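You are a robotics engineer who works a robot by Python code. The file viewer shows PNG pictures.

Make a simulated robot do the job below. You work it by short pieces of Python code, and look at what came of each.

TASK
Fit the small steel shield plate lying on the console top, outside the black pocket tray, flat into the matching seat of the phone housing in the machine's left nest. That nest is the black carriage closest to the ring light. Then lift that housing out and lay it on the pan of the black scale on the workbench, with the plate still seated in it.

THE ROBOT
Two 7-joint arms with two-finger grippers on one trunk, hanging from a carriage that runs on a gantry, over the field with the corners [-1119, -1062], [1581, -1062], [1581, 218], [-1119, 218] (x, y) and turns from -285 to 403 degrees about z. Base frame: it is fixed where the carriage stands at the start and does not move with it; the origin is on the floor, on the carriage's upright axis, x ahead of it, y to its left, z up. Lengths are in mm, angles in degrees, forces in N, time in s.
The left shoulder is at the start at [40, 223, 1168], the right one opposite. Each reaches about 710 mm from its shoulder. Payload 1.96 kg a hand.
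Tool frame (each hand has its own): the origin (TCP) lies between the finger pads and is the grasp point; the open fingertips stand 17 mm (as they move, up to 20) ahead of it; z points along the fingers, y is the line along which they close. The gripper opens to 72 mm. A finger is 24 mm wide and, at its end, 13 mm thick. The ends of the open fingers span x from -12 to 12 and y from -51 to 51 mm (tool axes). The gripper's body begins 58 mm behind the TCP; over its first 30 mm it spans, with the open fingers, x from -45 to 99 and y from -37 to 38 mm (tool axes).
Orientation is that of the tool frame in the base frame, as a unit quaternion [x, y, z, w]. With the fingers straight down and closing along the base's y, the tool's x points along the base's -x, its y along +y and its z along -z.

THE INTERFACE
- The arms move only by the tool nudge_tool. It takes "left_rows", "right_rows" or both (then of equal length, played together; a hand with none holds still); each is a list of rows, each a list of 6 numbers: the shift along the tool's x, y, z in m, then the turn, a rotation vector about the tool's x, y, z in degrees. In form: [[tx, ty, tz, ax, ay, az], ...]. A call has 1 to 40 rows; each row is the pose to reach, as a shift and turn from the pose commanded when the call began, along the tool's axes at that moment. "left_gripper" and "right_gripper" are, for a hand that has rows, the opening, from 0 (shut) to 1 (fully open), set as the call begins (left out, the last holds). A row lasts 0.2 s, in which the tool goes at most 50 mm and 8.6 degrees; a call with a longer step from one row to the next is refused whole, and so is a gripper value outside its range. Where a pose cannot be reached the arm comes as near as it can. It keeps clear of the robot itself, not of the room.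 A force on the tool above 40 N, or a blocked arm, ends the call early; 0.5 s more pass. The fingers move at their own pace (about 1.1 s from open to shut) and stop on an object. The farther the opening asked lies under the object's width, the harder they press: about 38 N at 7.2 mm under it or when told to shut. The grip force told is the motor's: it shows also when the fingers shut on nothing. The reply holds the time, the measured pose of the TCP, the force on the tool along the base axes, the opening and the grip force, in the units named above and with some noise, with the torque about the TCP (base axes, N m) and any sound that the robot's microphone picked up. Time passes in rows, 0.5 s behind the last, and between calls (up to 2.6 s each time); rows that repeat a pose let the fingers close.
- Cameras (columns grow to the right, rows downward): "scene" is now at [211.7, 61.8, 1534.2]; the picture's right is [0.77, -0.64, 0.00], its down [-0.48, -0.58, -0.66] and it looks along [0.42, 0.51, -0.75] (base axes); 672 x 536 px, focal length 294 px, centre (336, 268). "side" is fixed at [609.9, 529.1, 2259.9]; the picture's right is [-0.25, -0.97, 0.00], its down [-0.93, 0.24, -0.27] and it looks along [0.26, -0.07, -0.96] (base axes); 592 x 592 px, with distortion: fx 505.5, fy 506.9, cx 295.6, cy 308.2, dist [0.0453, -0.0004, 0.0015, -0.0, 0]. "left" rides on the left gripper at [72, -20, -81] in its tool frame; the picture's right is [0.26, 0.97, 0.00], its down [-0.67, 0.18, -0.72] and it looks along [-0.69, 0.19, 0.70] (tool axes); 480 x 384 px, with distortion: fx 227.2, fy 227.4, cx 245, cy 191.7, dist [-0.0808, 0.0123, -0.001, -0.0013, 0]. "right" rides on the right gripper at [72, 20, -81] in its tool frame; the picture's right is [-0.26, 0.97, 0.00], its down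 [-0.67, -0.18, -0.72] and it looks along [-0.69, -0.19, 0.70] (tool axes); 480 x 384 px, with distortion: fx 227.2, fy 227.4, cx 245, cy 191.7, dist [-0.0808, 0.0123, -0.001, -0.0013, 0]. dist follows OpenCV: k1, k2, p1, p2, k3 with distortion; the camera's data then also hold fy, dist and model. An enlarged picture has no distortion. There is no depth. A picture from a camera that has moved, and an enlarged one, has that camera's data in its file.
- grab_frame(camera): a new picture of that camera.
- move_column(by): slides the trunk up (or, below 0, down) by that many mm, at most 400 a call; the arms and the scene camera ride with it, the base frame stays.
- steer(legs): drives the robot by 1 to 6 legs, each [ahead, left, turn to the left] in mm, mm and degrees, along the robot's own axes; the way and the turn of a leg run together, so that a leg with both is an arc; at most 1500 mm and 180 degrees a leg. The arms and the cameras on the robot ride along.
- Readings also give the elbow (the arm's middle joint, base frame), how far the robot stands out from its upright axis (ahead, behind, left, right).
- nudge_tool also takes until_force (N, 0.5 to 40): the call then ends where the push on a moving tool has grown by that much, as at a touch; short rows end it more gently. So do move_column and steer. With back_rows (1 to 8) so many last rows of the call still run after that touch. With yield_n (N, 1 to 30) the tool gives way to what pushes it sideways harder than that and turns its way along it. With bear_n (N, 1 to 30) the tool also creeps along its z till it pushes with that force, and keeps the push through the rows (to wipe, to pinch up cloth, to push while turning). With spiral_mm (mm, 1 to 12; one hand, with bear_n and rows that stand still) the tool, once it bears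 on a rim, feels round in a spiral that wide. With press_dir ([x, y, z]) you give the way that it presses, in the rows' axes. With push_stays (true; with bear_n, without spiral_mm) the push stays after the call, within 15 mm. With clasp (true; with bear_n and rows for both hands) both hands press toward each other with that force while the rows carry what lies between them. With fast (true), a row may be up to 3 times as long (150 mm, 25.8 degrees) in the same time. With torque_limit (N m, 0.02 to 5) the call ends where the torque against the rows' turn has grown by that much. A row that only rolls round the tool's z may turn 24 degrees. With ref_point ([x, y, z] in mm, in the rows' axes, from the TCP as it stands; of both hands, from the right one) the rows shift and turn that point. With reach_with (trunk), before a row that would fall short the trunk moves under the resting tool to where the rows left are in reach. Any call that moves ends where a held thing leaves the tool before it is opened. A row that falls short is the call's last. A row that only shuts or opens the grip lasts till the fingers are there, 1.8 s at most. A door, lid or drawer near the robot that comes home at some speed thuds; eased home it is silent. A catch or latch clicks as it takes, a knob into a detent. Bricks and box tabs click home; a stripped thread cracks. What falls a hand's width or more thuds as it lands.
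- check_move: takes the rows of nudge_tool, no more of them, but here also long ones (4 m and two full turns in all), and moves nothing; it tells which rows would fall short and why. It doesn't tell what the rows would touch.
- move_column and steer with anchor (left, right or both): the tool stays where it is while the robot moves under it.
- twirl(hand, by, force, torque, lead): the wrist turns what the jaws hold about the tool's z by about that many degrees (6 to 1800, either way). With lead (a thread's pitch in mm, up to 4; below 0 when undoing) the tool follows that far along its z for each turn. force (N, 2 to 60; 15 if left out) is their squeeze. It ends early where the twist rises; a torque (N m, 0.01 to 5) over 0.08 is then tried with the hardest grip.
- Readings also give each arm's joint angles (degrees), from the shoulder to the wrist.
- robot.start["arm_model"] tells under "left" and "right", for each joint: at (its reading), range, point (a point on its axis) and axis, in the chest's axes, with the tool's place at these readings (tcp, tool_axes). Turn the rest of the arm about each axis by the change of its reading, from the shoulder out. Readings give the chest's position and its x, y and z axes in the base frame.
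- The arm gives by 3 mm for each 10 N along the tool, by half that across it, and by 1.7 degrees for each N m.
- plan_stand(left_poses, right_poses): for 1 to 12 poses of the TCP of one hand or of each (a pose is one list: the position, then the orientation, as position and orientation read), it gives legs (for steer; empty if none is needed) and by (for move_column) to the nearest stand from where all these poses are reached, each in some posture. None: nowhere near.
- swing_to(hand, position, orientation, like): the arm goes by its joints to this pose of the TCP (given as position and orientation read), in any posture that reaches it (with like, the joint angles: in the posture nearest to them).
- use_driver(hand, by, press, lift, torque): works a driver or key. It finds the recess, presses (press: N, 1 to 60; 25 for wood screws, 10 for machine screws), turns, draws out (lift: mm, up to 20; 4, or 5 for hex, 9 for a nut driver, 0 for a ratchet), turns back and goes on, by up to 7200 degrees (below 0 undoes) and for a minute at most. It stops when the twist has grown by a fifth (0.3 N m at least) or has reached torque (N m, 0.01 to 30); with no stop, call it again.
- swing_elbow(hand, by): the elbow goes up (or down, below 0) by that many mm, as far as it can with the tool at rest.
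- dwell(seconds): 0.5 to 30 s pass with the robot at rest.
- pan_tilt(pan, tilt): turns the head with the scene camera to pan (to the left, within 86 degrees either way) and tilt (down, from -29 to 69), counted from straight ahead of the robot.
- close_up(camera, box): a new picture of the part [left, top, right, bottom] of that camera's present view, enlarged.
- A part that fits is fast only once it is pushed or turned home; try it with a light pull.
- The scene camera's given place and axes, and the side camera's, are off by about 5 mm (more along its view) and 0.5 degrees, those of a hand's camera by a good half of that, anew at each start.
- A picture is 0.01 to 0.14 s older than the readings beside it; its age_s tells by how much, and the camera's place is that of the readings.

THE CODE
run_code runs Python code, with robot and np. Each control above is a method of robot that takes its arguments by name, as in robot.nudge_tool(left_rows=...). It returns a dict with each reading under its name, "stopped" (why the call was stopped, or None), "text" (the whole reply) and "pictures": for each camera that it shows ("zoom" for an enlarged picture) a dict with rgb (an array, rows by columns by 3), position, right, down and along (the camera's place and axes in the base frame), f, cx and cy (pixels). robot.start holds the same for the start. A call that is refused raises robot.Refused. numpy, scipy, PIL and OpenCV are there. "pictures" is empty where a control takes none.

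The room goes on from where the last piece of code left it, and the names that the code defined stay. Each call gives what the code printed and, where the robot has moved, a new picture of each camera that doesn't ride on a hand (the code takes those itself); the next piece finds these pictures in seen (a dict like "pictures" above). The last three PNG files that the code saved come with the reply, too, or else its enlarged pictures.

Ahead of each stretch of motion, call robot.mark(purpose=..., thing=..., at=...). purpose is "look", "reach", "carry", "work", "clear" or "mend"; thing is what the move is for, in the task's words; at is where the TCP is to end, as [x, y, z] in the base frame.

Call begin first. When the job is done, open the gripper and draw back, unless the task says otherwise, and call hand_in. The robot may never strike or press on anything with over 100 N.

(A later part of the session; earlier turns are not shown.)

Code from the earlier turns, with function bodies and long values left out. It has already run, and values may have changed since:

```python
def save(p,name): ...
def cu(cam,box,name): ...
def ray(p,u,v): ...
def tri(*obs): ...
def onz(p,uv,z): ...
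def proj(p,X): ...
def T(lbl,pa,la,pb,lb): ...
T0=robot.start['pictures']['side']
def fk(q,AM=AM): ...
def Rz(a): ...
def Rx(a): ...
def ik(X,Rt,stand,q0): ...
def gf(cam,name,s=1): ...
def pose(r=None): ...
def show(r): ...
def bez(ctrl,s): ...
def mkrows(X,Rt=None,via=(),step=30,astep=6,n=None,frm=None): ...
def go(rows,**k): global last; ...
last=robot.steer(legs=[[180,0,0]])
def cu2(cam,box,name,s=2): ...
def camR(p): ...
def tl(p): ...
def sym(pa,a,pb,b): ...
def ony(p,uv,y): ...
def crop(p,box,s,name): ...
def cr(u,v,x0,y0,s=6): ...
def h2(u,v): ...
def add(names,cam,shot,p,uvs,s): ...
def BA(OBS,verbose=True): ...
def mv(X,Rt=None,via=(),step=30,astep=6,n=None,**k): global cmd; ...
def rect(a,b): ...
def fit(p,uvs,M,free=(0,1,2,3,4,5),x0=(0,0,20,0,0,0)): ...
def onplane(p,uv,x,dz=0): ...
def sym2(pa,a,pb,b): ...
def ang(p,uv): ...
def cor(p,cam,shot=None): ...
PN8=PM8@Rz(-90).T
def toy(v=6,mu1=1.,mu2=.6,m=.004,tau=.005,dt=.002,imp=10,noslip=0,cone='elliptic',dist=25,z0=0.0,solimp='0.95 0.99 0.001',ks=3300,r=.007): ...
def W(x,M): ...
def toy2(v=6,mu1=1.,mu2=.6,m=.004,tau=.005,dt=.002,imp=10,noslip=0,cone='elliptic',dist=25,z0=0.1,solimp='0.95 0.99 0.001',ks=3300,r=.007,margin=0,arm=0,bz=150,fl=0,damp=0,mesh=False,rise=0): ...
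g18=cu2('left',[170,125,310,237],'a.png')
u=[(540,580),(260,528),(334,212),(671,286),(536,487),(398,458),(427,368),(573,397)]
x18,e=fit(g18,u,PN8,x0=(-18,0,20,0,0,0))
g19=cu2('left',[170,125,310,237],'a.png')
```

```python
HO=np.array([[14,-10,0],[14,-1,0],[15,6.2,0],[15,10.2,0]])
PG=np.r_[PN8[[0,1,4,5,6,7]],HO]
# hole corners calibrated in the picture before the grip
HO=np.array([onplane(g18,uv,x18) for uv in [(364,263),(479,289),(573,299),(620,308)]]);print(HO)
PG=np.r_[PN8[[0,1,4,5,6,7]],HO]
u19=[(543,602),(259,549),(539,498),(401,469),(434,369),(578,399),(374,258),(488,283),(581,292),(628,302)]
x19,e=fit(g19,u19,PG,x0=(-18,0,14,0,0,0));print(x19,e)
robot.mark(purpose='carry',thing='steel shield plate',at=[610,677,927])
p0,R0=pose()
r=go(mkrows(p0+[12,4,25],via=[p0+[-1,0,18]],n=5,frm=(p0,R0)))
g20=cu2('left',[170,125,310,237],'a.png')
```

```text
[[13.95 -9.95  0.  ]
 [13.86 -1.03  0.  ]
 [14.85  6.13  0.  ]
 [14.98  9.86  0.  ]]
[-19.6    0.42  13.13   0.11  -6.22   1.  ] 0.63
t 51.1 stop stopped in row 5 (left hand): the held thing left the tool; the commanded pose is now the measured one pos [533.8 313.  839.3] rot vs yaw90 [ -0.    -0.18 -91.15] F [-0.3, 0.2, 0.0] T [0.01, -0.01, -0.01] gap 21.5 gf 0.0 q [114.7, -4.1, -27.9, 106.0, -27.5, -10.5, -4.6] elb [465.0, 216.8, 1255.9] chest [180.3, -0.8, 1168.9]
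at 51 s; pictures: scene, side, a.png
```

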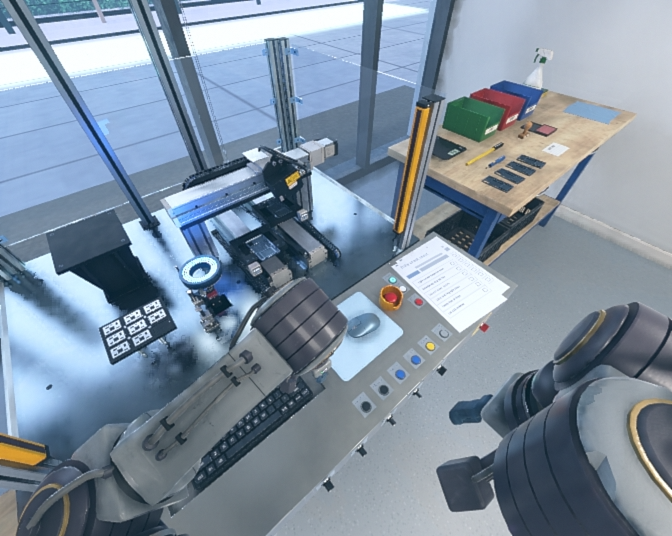

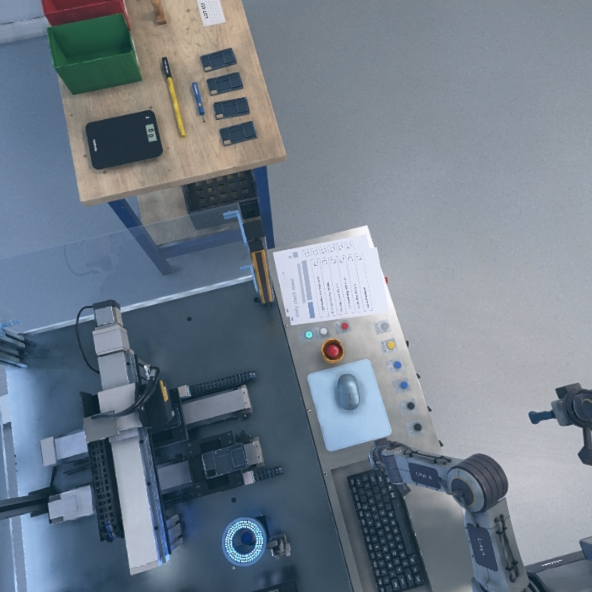

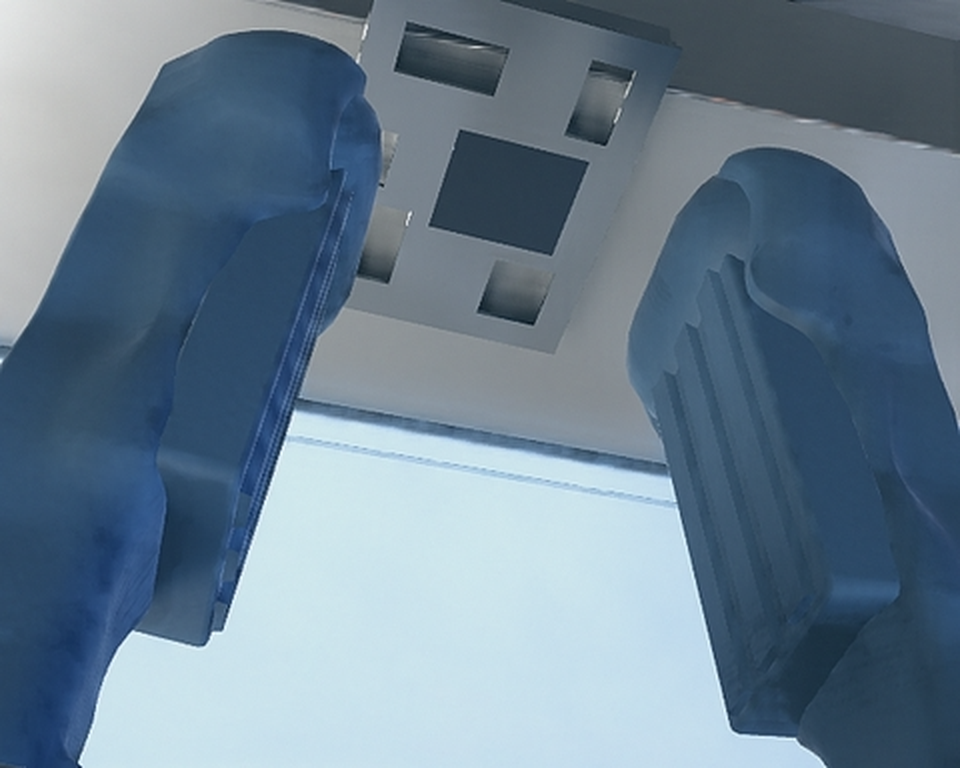

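```python
print(last['text'][-400:])
g21=cu2('left',[180,105,300,201],'a.png')
u=[(554,353),(552,255),(428,224),(459,129),(589,162),(408,21),(511,49),(593,60),(636,70),(682,48)]
x20,e=fit(g20,u,np.r_[PG[[0,2,3,4,5,6,7,8,9]],PN8[[3]]],x0=(-18,0,34,0,0,0));print(x20,e)
print(np.array([onplane(g20,uv,x20,3.) for uv in [(270,2),(668,90),(958,152)]]))
print(np.array([onplane(g20,uv,x20,3.) for uv in [(300,399),(665,464)]]))
for h in (2,3): print(h,np.array([onplane(g20,uv,x20,3.-h) for uv in [(300,412),(665,478)]]))
# dome profile, as seen along the left finger's face
for p_i,L in ((g19,[(327,53),(340,72),(338,88),(353,112),(358,150),(356,190),(345,235),(330,280),(318,303)]),(g19,[(742,180),(708,208),(680,255),(660,305),(648,350),(652,385)])):
    for uv in L:
        o,d=ray(tl(p_i),*uv);q=o+d*(0-o[0])/d[0];q2=o+d*(10-o[2])/d[2];print(uv,q.round(1),q2.round(1))
```

```text
0]
trunk travel left (down, up): [-491.0, 349.0]
robot x, y, heading: [178.9, -2.6, -0.1]
stands out: [413.0, 94.0, 353.0, 284.0]
chest position: [180.3, -0.8, 1168.9]
chest axes: [[1.0, 0.0, 0.0], [0.0, 1.0, 0.0], [0.0, 0.0, 1.0]]
head pan, tilt: [50.1, 48.6]
stops so far: 1, the hardest at 52 N
stopped in row 5 (left hand): the held thing left the tool; the commanded pose is now the measured one
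[-13.82   0.39  38.75   0.21  -0.26   1.42] 0.7
[[ 10.65 -21.25   3.  ]
 [ 12.19  14.11   3.  ]
 [ 13.62  41.99   3.  ]]
[[-34.33  -9.99   3.  ]
 [-32.69  30.74   3.  ]]
2 [[-34.27  -9.81   1.  ]
 [-32.87  30.65   1.  ]]
3 [[-33.29  -9.9    0.  ]
 [-31.9   30.21   0.  ]]
(327, 53) [  0.  -15.3  31.7] [ 13.5 -15.9  10. ]
(340, 72) [  0.  -14.1  29.4] [ 12.3 -14.8  10. ]
(338, 88) [  0.  -14.1  27.2] [ 11.1 -14.7  10. ]
(353, 112) [  0.  -12.7  24.4] [  9.6 -13.4  10. ]
(358, 150) [  0.  -11.9  19.7] [  6.7 -12.5  10. ]
(356, 190) [  0.  -11.7  14.8] [  3.5 -12.1  10. ]
(345, 235) [  0.  -12.1   9.4] [ -0.5 -12.1  10. ]
(330, 280) [  0.  -12.7   4.2] [ -4.8 -12.4  10. ]
(318, 303) [  0.  -13.3   1.6] [ -7.2 -12.8  10. ]
(742, 180) [ 0.  19.4 27.4] [11.2 13.2 10. ]
(708, 208) [ 0.  16.  22.4] [ 8.4 11.8 10. ]
(680, 255) [ 0.  13.1 15.5] [ 4.  11.3 10. ]
(660, 305) [ 0.  11.1  9. ] [-0.8 11.4 10. ]
(648, 350) [0.  9.9 3.8] [-5.2 12.  10. ]
(652, 385) [0.  9.9 0.2] [-8.5 13.5 10. ]
at 51 s; pictures: a.png
```

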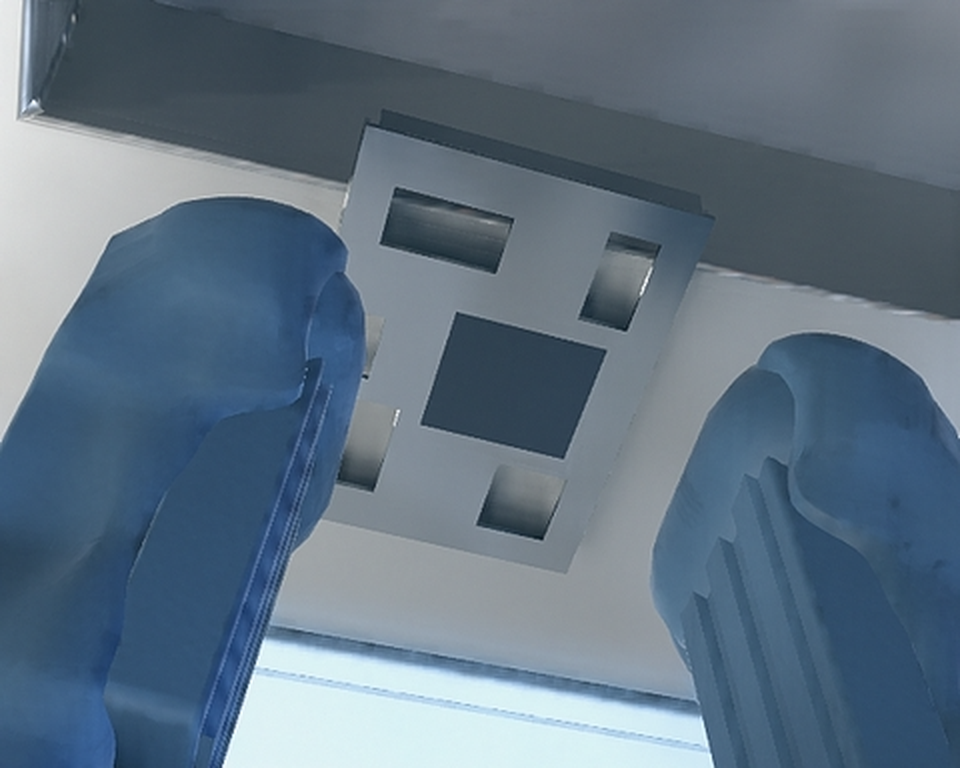

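```python
p0,R0=pose()
tgt=p0+R0@np.array([-41.2,0,14.5])
robot.mark(purpose='mend',thing='steel shield plate',at=[float(v) for v in tgt+[-8.5,0,-4]])
r=go(mkrows(tgt,via=[tgt+[0,0,12]],n=6,frm=(p0,R0)),left_gripper=6/72)
r=go([[0,0,z/1000,0,0,0] for z in [1.2,2.2]+list(np.arange(2.8,8,0.6))],until_force=3)
g22=cu2('left',[190,50,350,178],'a.png')
uv=proj(seen['scene'],[555,310,803]);s1=cu('scene',[uv[0]-25,uv[1]-20,uv[0]+25,uv[1]+20],'b.png')
```

```text
t 52.7 stop None pos [574.6 313.3 825.3] rot vs yaw90 [ -0.09  -0.27 -91.15] F [0.0, -0.9, 0.6] T [-0.01, 0.0, 0.01] gap 4.8 gf 0.1 q [109.6, -1.9, -25.8, 92.9, -26.2, -17.0, -0.5] elb [474.7, 226.6, 1234.9] chest [180.2, -0.8, 1168.9]
t 55.4 stop stopped in row 11 (left hand): the force on the tool changed by as much as was asked; the commanded pose now lies on the row's line, as far along as the tool got pos [575.8 312.7 820.6] rot vs yaw90 [ -0.    -0.18 -91.15] F [-0.2, 0.1, 0.3] T [0.0, -0.04, -0.03] gap 4.8 gf 0.0 q [108.7, -1.8, -25.5, 92.1, -25.9, -16.8, -0.3] elb [474.2, 226.0, 1227.2] chest [180.3, -0.8, 1168.9]
at 55 s; pictures: scene, side, a.png, b.png
```

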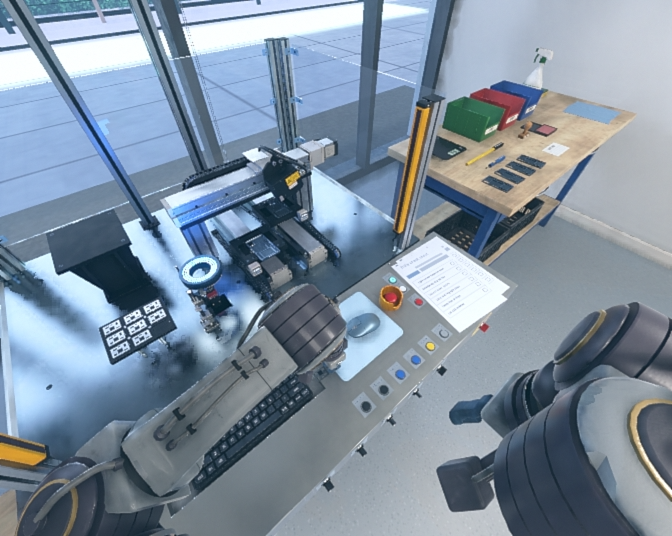

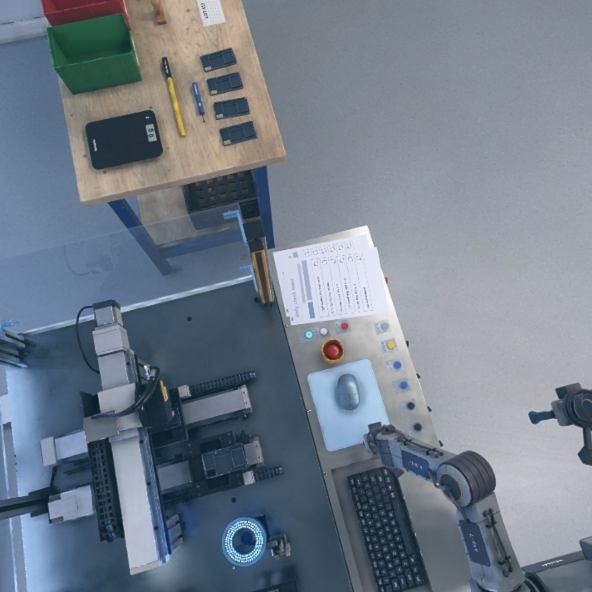

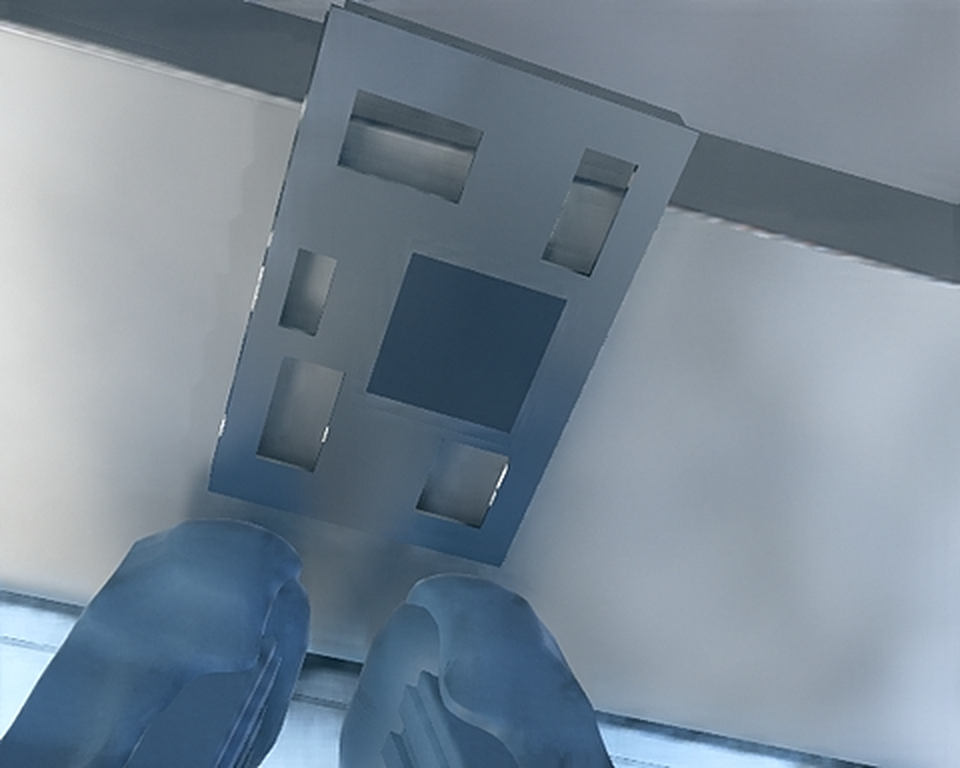

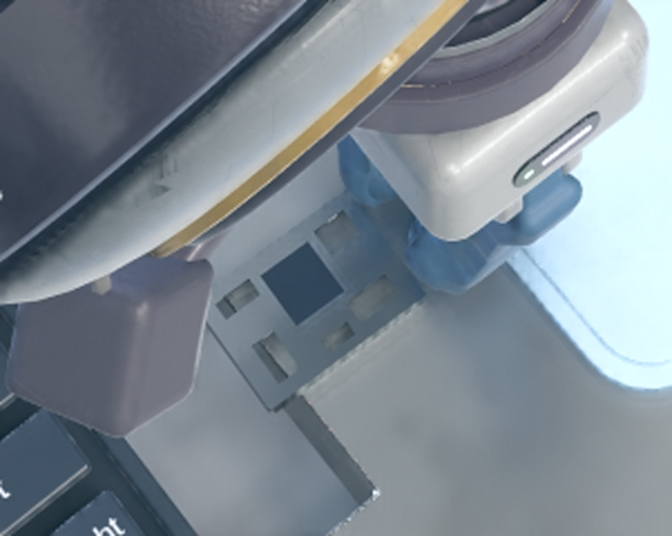

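```python
def edge(p,x,a,b):
    A,B=onplane(p,a,x,3.),onplane(p,b,x,3.)
    d=(B-A)/np.linalg.norm(B-A);print('edge dist',round(A[0]*d[1]-A[1]*d[0],2),'ang',round(np.degrees(np.arcsin(d[0])),2),W(x,np.array([A,B])))
u=[(501,567),(208,489),(331,7),(699,132),(510,434),(366,391),(413,252),(568,301)]
x22,e=fit(g22,u,PN8,x0=(28,0,20,0,0,0));print(x22,e)
edge(g22,x22,(0,28),(958,284))
print(W(x22,np.array([onplane(g22,uv,x22,3.) for uv in [(0,590),(958,755)]])))
```

```text
[27.68  0.5  19.21 -0.95  0.08  1.08] 0.79
edge dist 11.57 ang 2.95 [[ 38.17 -32.92  22.75]
 [ 40.49  38.23  21.57]]
[[ -7.16 -29.03  22.75]
 [ -0.63  66.34  21.16]]
at 55 s; pictures: none, as the robot has not moved
```

```python
r=go([[x/1000,0.0003,0,0,0,0] for x in (1.5,4.5,7.3,8.6)],bear_n=2)
g23=cu2('left',[190,50,350,178],'a.png')
```

```text
t 56.6 stop None pos [569.1 313.3 819.7] rot vs yaw90 [  0.09  -0.27 -91.15] F [0.5, 0.4, 4.0] T [0.03, 0.02, 0.02] gap 4.8 gf 0.1 q [109.2, -2.2, -25.7, 94.5, -25.9, -15.0, -1.0] elb [476.9, 226.2, 1226.5] chest [180.6, -0.6, 1169.0]
at 57 s; pictures: scene, side, a.png
```

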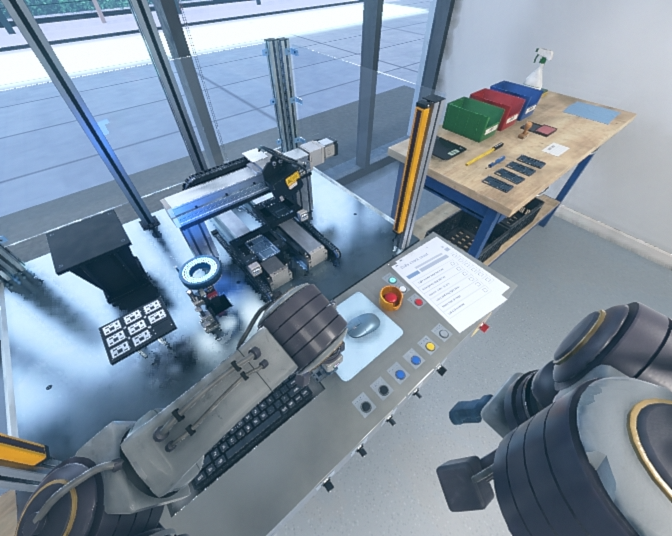

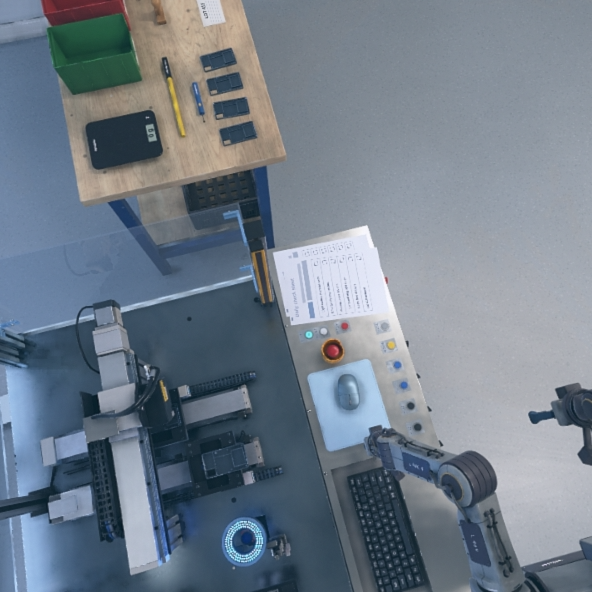

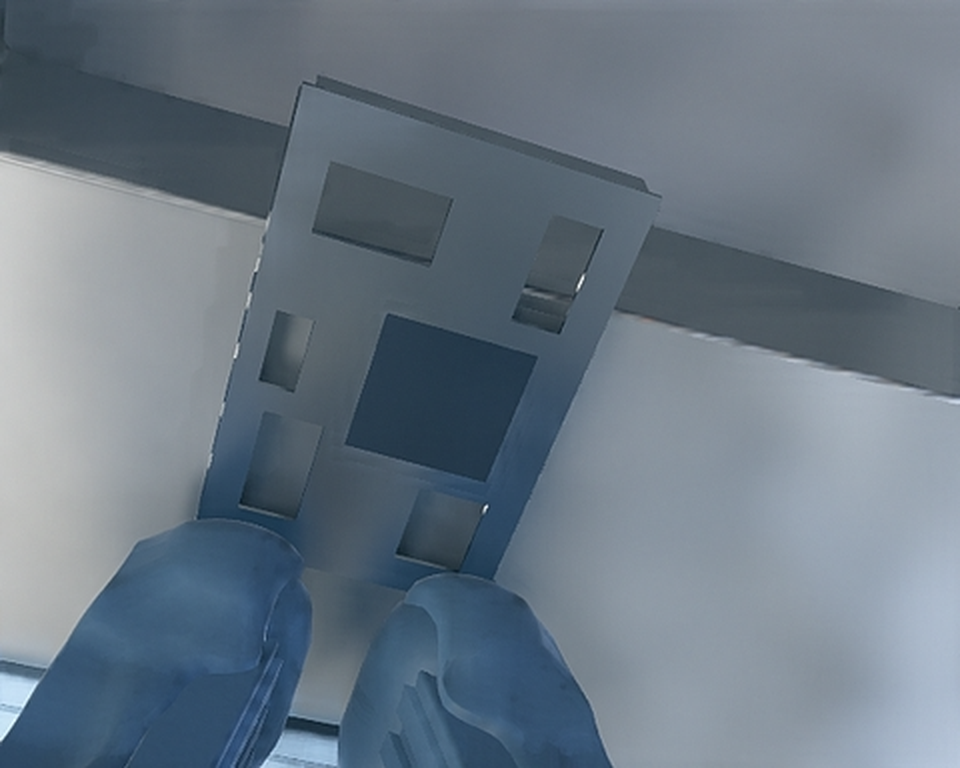

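```python
u=[(302,84),(661,198),(485,481),(344,443),(387,313),(538,358)]
x23,e=fit(g23,u,PN8[2:],x0=(28,0,20,0,0,0));print(x23,e)
x23,e=fit(g23,u,PN8[2:],x0=(28,0,20,-.8,0,0),free=(0,1,2,5));print(x23,e)
edge(g23,x23,(0,156),(958,399))
```

```text
[23.09 -0.02 19.   -0.72  0.08  0.59] 0.73
[23.08 -0.02 19.03 -0.8   0.    0.58] 0.74
edge dist 8.15 ang 2.32 [[ 30.25 -32.19  22.48]
 [ 32.55  43.64  21.42]]
at 57 s; pictures: none, as the robot has not moved
```

```python
r=go([[x/1000,0,0,0,0,0] for x in (2,4.2,5.2)],bear_n=2)
g24=cu2('left',[190,50,350,178],'a.png')
```

```text
t 57.5 stop None pos [562.8 313.7 820.3] rot vs yaw90 [  0.09  -0.27 -91.15] F [0.5, -0.4, 3.4] T [-0.03, -0.02, -0.01] gap 4.3 gf 0.0 q [109.5, -2.2, -25.9, 95.8, -26.0, -14.2, -1.5] elb [474.9, 225.3, 1229.5] chest [180.6, -0.7, 1169.0]
at 58 s; pictures: scene, side, a.png
```

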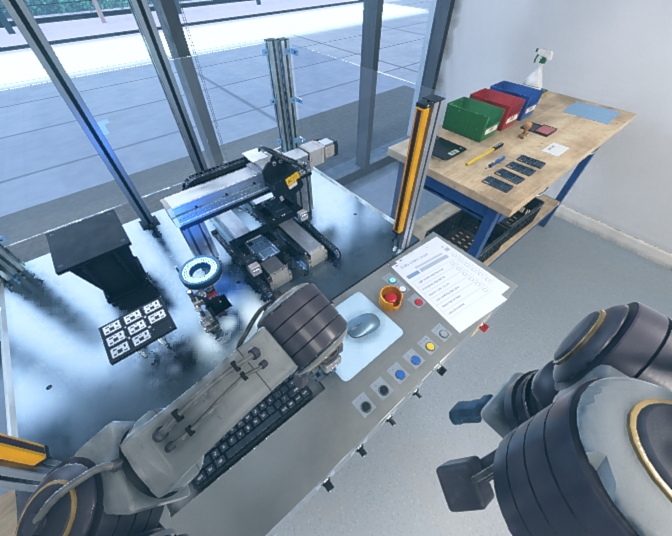

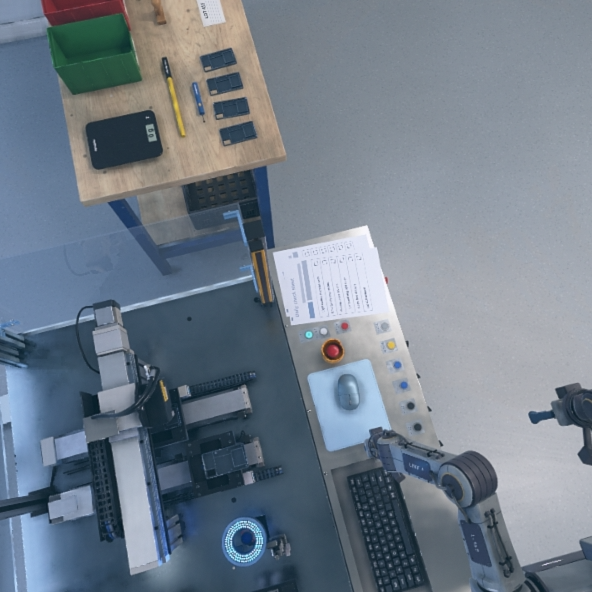

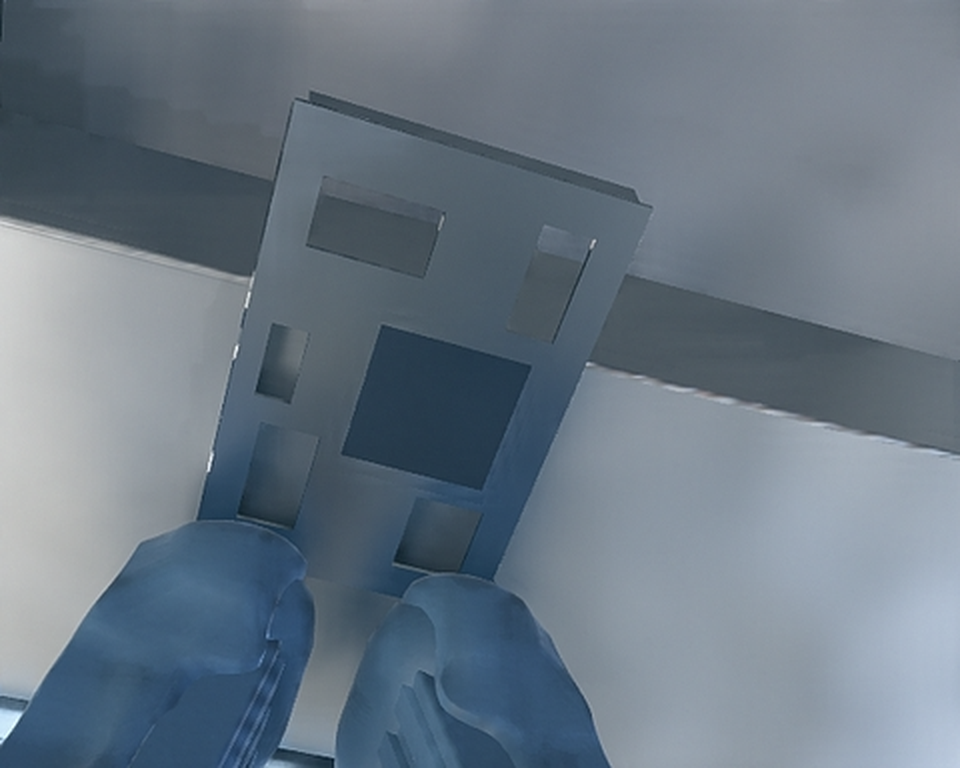

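```python
u=[(295,100),(652,208),(482,490),(341,453),(382,324),(532,367)]
x24,e=fit(g24,u,PN8[2:],x0=(28,0,20,0,0,0));print(x24,e)
edge(g24,x24,(0,220),(958,456))
g25=cu2('left',[150,70,310,198],'a.png')
```

```text
[22.05 -0.02 19.35 -1.08 -0.41 -0.06] 0.68
edge dist 4.63 ang 1.76 [[ 25.64 -31.88  22.98]
 [ 28.15  46.7   21.51]]
at 58 s; pictures: a.png
```

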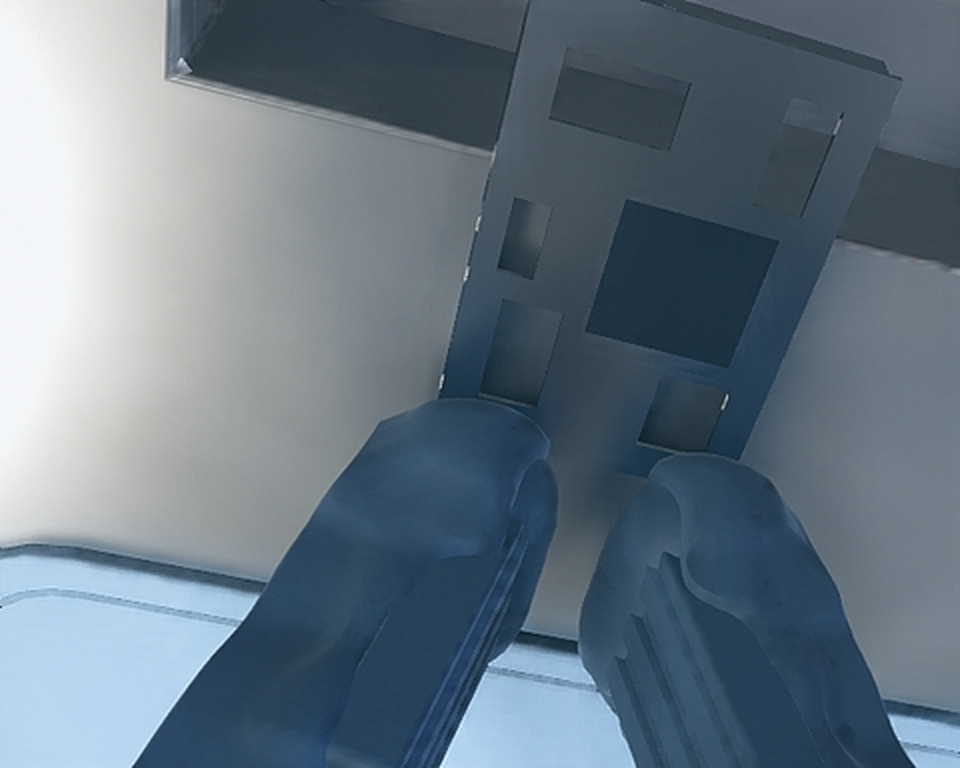

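```python
print(W(x24,np.array([onplane(g25,(166,78),x24,3.)])))
robot.mark(purpose='reach',thing='steel shield plate',at=[523.5,314,811])
r=go([[0,0,-0.003,0,0,0],[0.002,0,-0.006,0,0,0],[0.009,0,-0.007,0,0,0]])
r=go([[0.008,0,0,0,0,0],[0.019,-0.0001,0.001,0,0,0],[0.027,-0.0002,0.0025,0,0,0],[0.030,-0.0002,0.004,0,0,0]],left_gripper=32/72)
g26=cu2('left',[170,125,310,237],'a.png')
```

```text
[[ 25.26 -36.89  23.07]]
t 58.6 stop None pos [554.1 312.2 827. ] rot vs yaw90 [  0.09  -0.27 -91.15] F [0.7, -0.3, -0.2] T [0.02, -0.01, 0.04] gap 5.0 gf 0.1 q [111.3, -2.8, -26.4, 99.3, -26.3, -12.9, -2.5] elb [473.2, 221.6, 1237.7] chest [180.3, -0.8, 1168.9]
t 59.8 stop None pos [523.3 314.3 821.6] rot vs yaw90 [  0.09  -0.27 -91.15] F [0.6, -0.8, -0.6] T [-0.01, -0.02, -0.01] gap 32.2 gf 0.1 q [112.0, -3.2, -27.0, 106.6, -26.4, -7.0, -5.6] elb [471.6, 219.3, 1239.6] chest [180.3, -0.8, 1168.9]
at 60 s; pictures: scene, side, a.png
```

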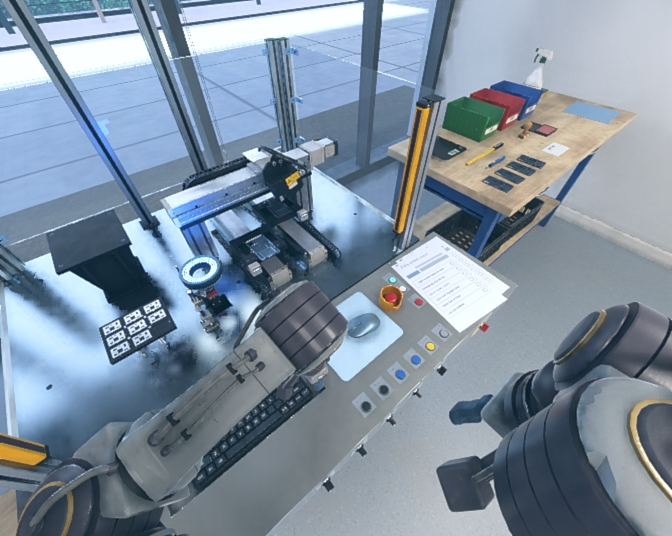

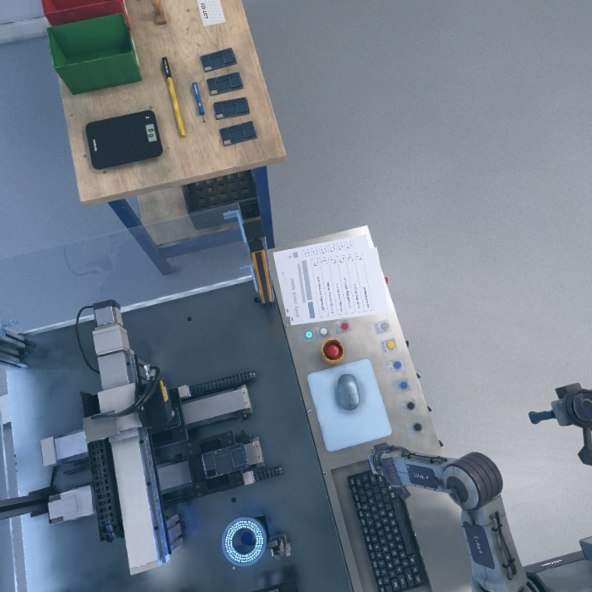

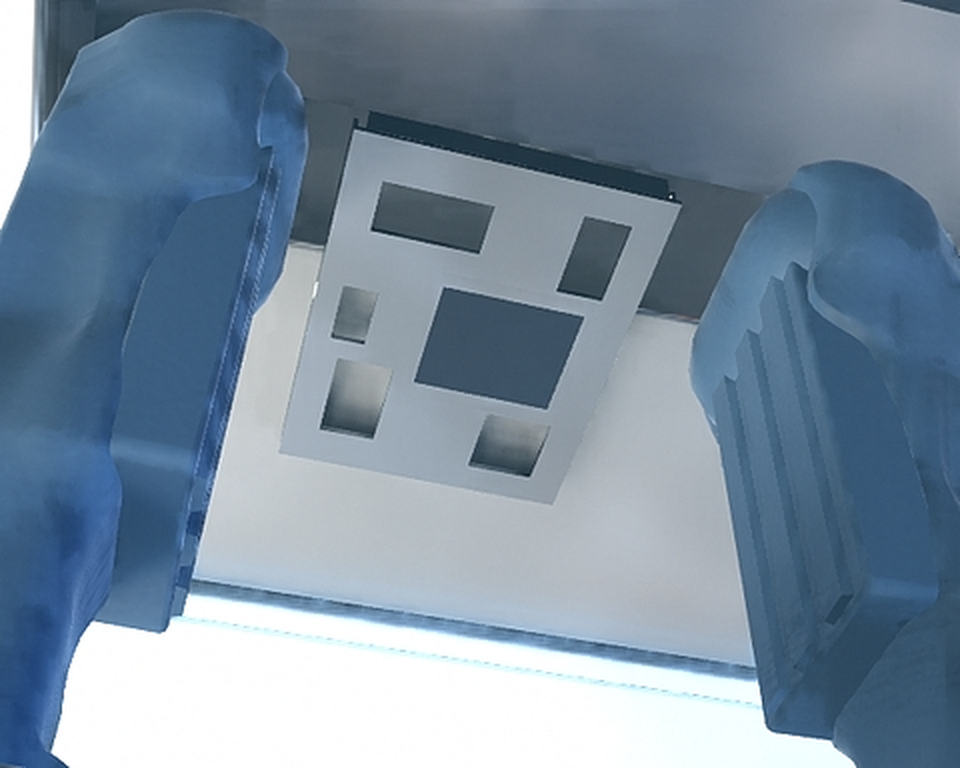

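```python
u=[(552,504),(279,452),(354,128),(681,204),(547,409),(414,380),(444,287),(584,317)]
x26,e=fit(g26,u,PN8,x0=(-18,0,20,0,0,0));print(x26,e);edge(g26,x26,(288,243),(697,322))
dz=x26[2]-9.4;dy=x26[1];dx=np.clip(x26[0]+4.6+12.6,-1,1);print(dx,dy,dz)
r=go([[dx/1000*min(1,2*f),dy/1000*min(1,2*f),dz*f/1000,0,0,0] for f in (.1,.25,.4,.55,.68,.8,.9,1)],until_force=4)
g27=cu2('left',[170,125,310,237],'a.png')
```

```text
[-17.47   0.51  21.37  -0.55  -0.11   0.03] 0.54
edge dist 4.04 ang 1.75 [[-13.92 -15.46  24.53]
 [-12.86  19.96  24.19]]
-0.2714492372681576 0.5089412390906016 11.970047543047771
t 61.6 stop stopped in row 6 (left hand): the force on the tool changed by as much as was asked; the commanded pose now lies on the row's line, as far along as the tool got pos [523.6 314.8 816.3] rot vs yaw90 [ -0.    -0.18 -91.15] F [-0.6, -0.5, -0.3] T [0.0, -0.04, -0.01] gap 32.2 gf 0.1 q [110.9, -2.9, -26.7, 105.9, -26.1, -6.6, -5.4] elb [475.6, 221.2, 1237.8] chest [180.2, -0.8, 1168.9]
at 62 s; pictures: scene, side, a.png
```

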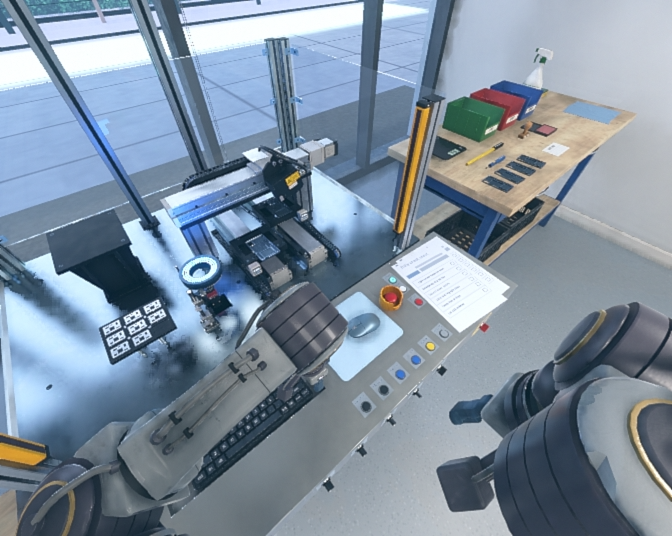

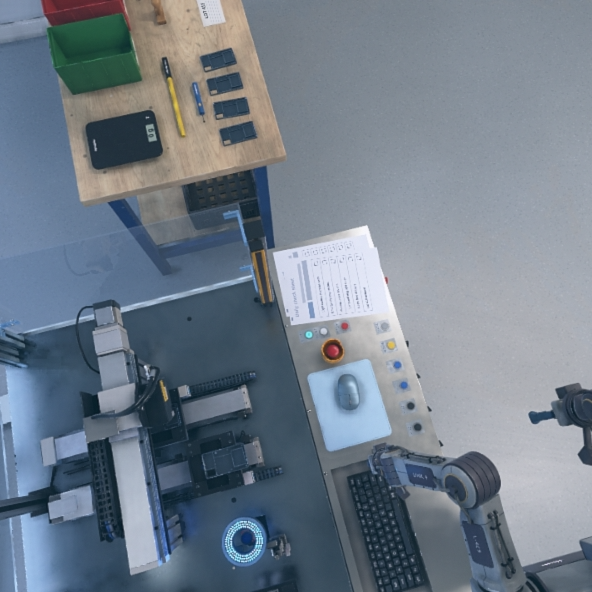

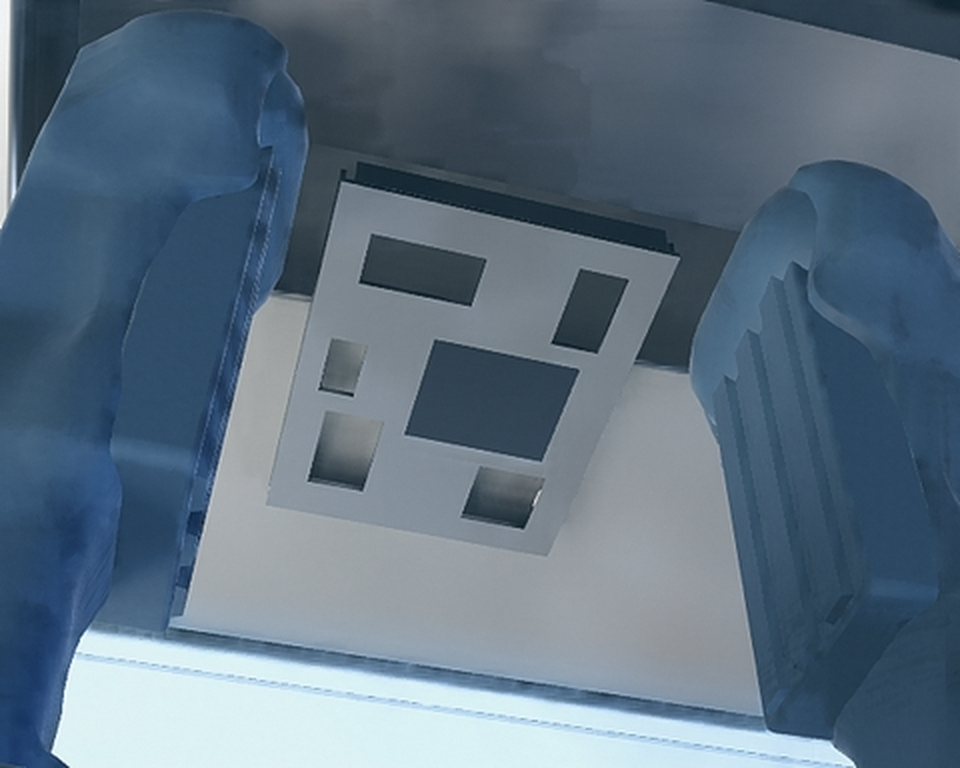

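```python
u=[(547,556),(267,503),(341,180),(679,257),(542,462),(404,433),(435,339),(580,370)]
x27,e=fit(g27,u,PN8,x0=(-18,0,20,0,0,0));print(x27,e);edge(g27,x27,(275,293),(688,373))
print(last['text'])
uv=proj(seen['scene'],[520,305,803]);s1=cu('scene',[uv[0]-25,uv[1]-20,uv[0]+25,uv[1]+20],'b.png')
g28=gf('left','a.png',2)
uv=proj(T0,[520,315,803]);s2=cu('side',[uv[0]-25,uv[1]-25,uv[0]+25,uv[1]+25],'c.png')
```

```text
[-18.09   0.12  15.42  -0.89  -0.13  -0.02] 0.7
edge dist 4.03 ang 1.55 [[-14.5  -15.8   18.68]
 [-13.55  18.89  18.14]]
t: 61.6
left_position: [523.6, 314.8, 816.3]
left_orientation: [0.01, 1.0, -0.001, 0.001]
left_force: [-0.6, -0.5, -0.3]
left_torque: [0.0, -0.04, -0.01]
left_finger_gap: 32.2
left_gripper_force: 0.1
left_joint angles: [110.9, -2.9, -26.7, 105.9, -26.1, -6.6, -5.4]
left_elbow: [475.6, 221.2, 1237.8]
right_position: [547.3, 4.1, 1216.9]
right_orientation: [0.0, 1.0, -0.001, -0.001]
right_force: [-0.6, 0.3, 0.2]
right_torque: [0.01, -0.01, -0.01]
right_finger_gap: 72.2
right_gripper_force: 0.1
right_joint angles: [158.2, -14.0, 42.7, 70.3, 42.1, -82.6, 2.4]
right_elbow: [329.8, -139.7, 1391.6]
left joints allow a turn about the tool's z of: [180.0, -210.0]
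trunk travel left (down, up): [-491.0, 349.0]
robot x, y, heading: [178.9, -2.6, -0.1]
stands out: [413.0, 94.0, 353.0, 284.0]
chest position: [180.2, -0.8, 1168.9]
chest axes: [[1.0, 0.0, 0.0], [0.0, 1.0, 0.0], [0.0, 0.0, 1.0]]
head pan, tilt: [50.1, 48.6]
stops so far: 1, the hardest at 52 N
stopped in row 6 (left hand): the force on the tool changed by as much as was asked; the commanded pose now lies on the row's line, as far along as the tool got
at 62 s; pictures: b.png, a.png, c.png
```

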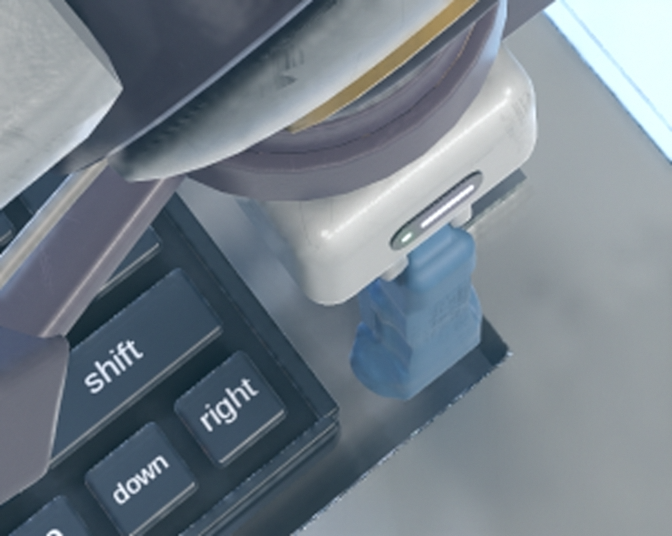

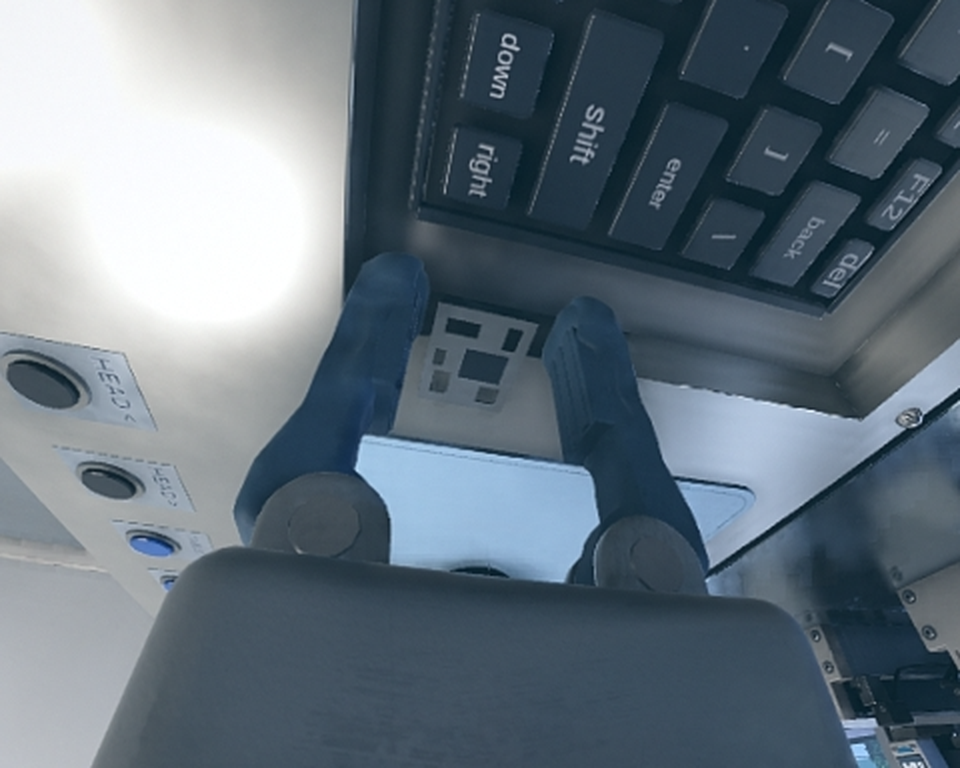

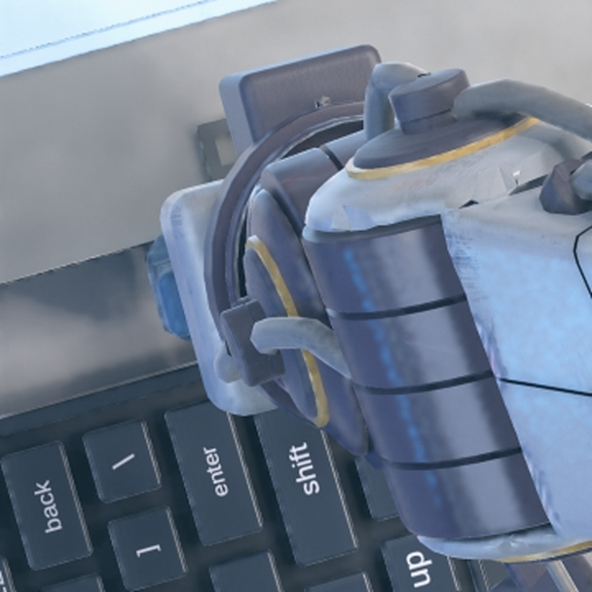

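```python
r=go([[x/1000,0,z/1000,0,0,0] for x,z in ((1,.2),(1.5,1),(1.6,2),(1.6,3),(1.6,4),(1.6,5),(1.6,6))],until_force=4)
g29=cu2('left',[170,125,310,237],'a.png')
```

```text
t 63.6 stop stopped in row 7 (left hand): the force on the tool changed by as much as was asked; the commanded pose now lies on the row's line, as far along as the tool got pos [521.1 314.2 812.5] rot vs yaw90 [  0.09  -0.27 -91.15] F [0.2, 0.0, 1.0] T [-0.01, 0.04, 0.01] gap 32.2 gf 0.1 q [110.2, -2.8, -26.5, 105.6, -26.0, -6.1, -5.4] elb [473.5, 221.5, 1236.6] chest [180.3, -0.8, 1168.9]
at 64 s; pictures: scene, side, a.png
```

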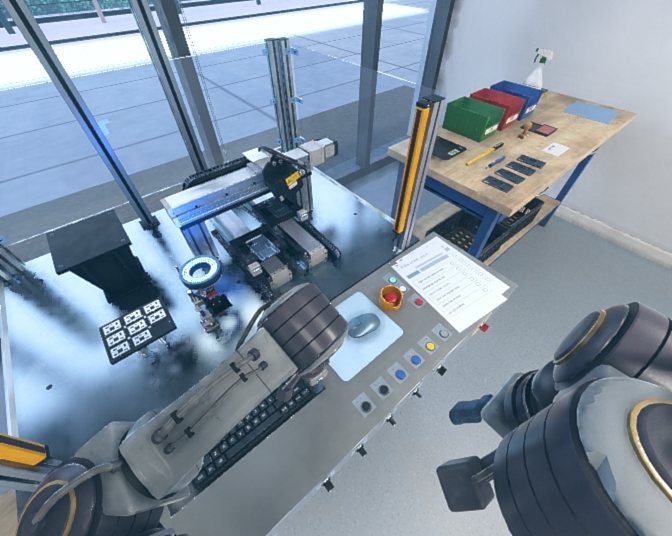

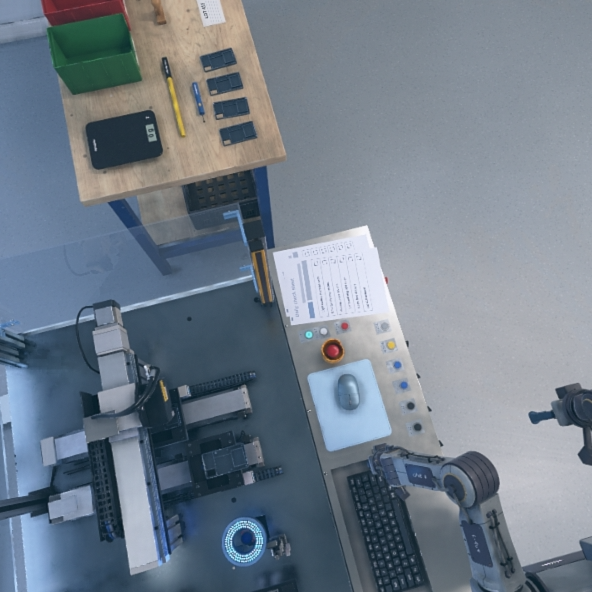

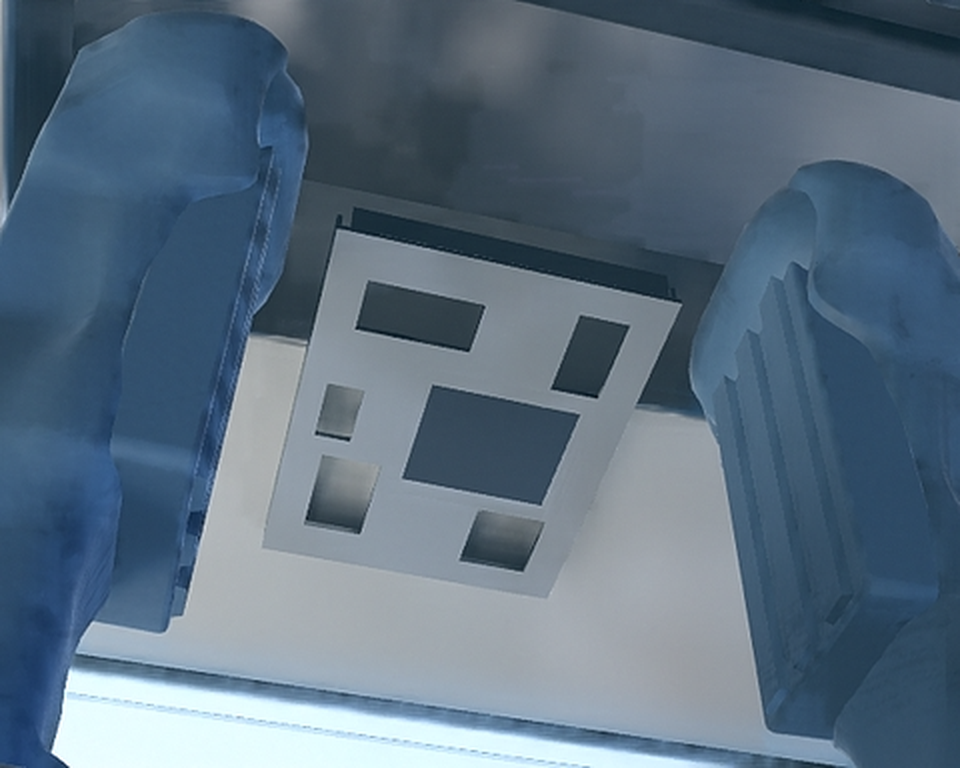

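```python
u=[(546,599),(262,546),(337,228),(682,305),(542,505),(402,477),(433,385),(581,415)]
x29,e=fit(g29,u,PN8,x0=(-18,0,20,0,0,0));print(x29,e);edge(g29,x29,(252,334),(700,419))
print(W(x29,np.array([onplane(g29,uv,x29,10.) for uv in [(520,1),(958,100)]])))
uv=proj(T0,[520,330,803]);s2=cu('side',[uv[0]-15,uv[1]-15,uv[0]+15,uv[1]+15],'c.png')
```

```text
[-19.08   0.35  11.19  -0.75   0.15   0.11] 0.6
edge dist 4.03 ang 1.49 [[-15.46 -17.    14.41]
 [-14.56  19.96  13.93]]
[[14.15 -3.3  21.16]
 [15.13 29.71 20.73]]
at 64 s; pictures: c.png
```

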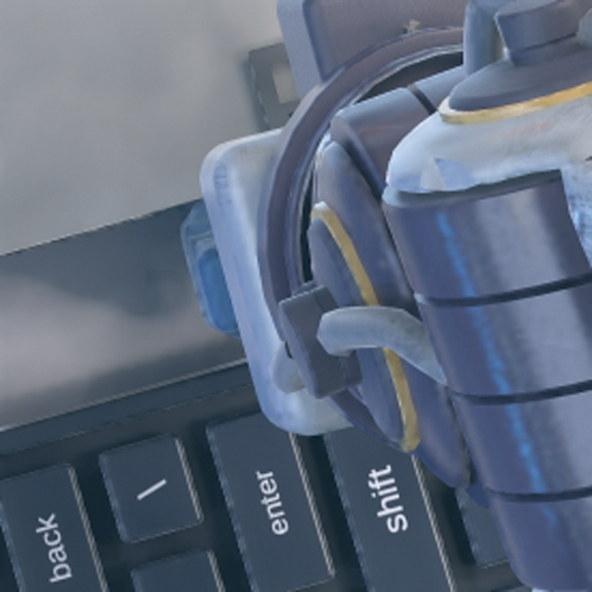

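```python
for y in (16.5,17.2):
    print(y,[ony(tl(g29),uv,y).round(1).tolist() for uv in [(772,281),(760,305),(747,333),(737,350),(720,378),(712,395),(846,595),(829,623),(811,645),(797,671),(781,695),(768,720)]])
z1=cu2('left',[255,150,335,214],'a.png')
z2=cu2('left',[180,125,260,189],'b.png')
```

```text
16.5 [[7.0, 16.5, 5.3], [4.8, 16.5, 5.3], [2.3, 16.5, 5.1], [0.4, 16.5, 5.3], [-2.9, 16.5, 5.8], [-4.6, 16.5, 5.7], [8.8, 16.5, -23.6], [6.5, 16.5, -23.8], [4.0, 16.5, -23.5], [1.9, 16.5, -23.8], [-0.5, 16.5, -23.9], [-2.6, 16.5, -24.2]]
17.2 [[5.8, 17.2, 6.9], [3.5, 17.2, 6.9], [1.0, 17.2, 6.7], [-0.9, 17.2, 7.0], [-4.3, 17.2, 7.5], [-6.0, 17.2, 7.4], [7.6, 17.2, -22.6], [5.2, 17.2, -22.7], [2.8, 17.2, -22.5], [0.6, 17.2, -22.8], [-1.9, 17.2, -22.8], [-4.0, 17.2, -23.2]]
at 64 s; pictures: a.png, b.png
```

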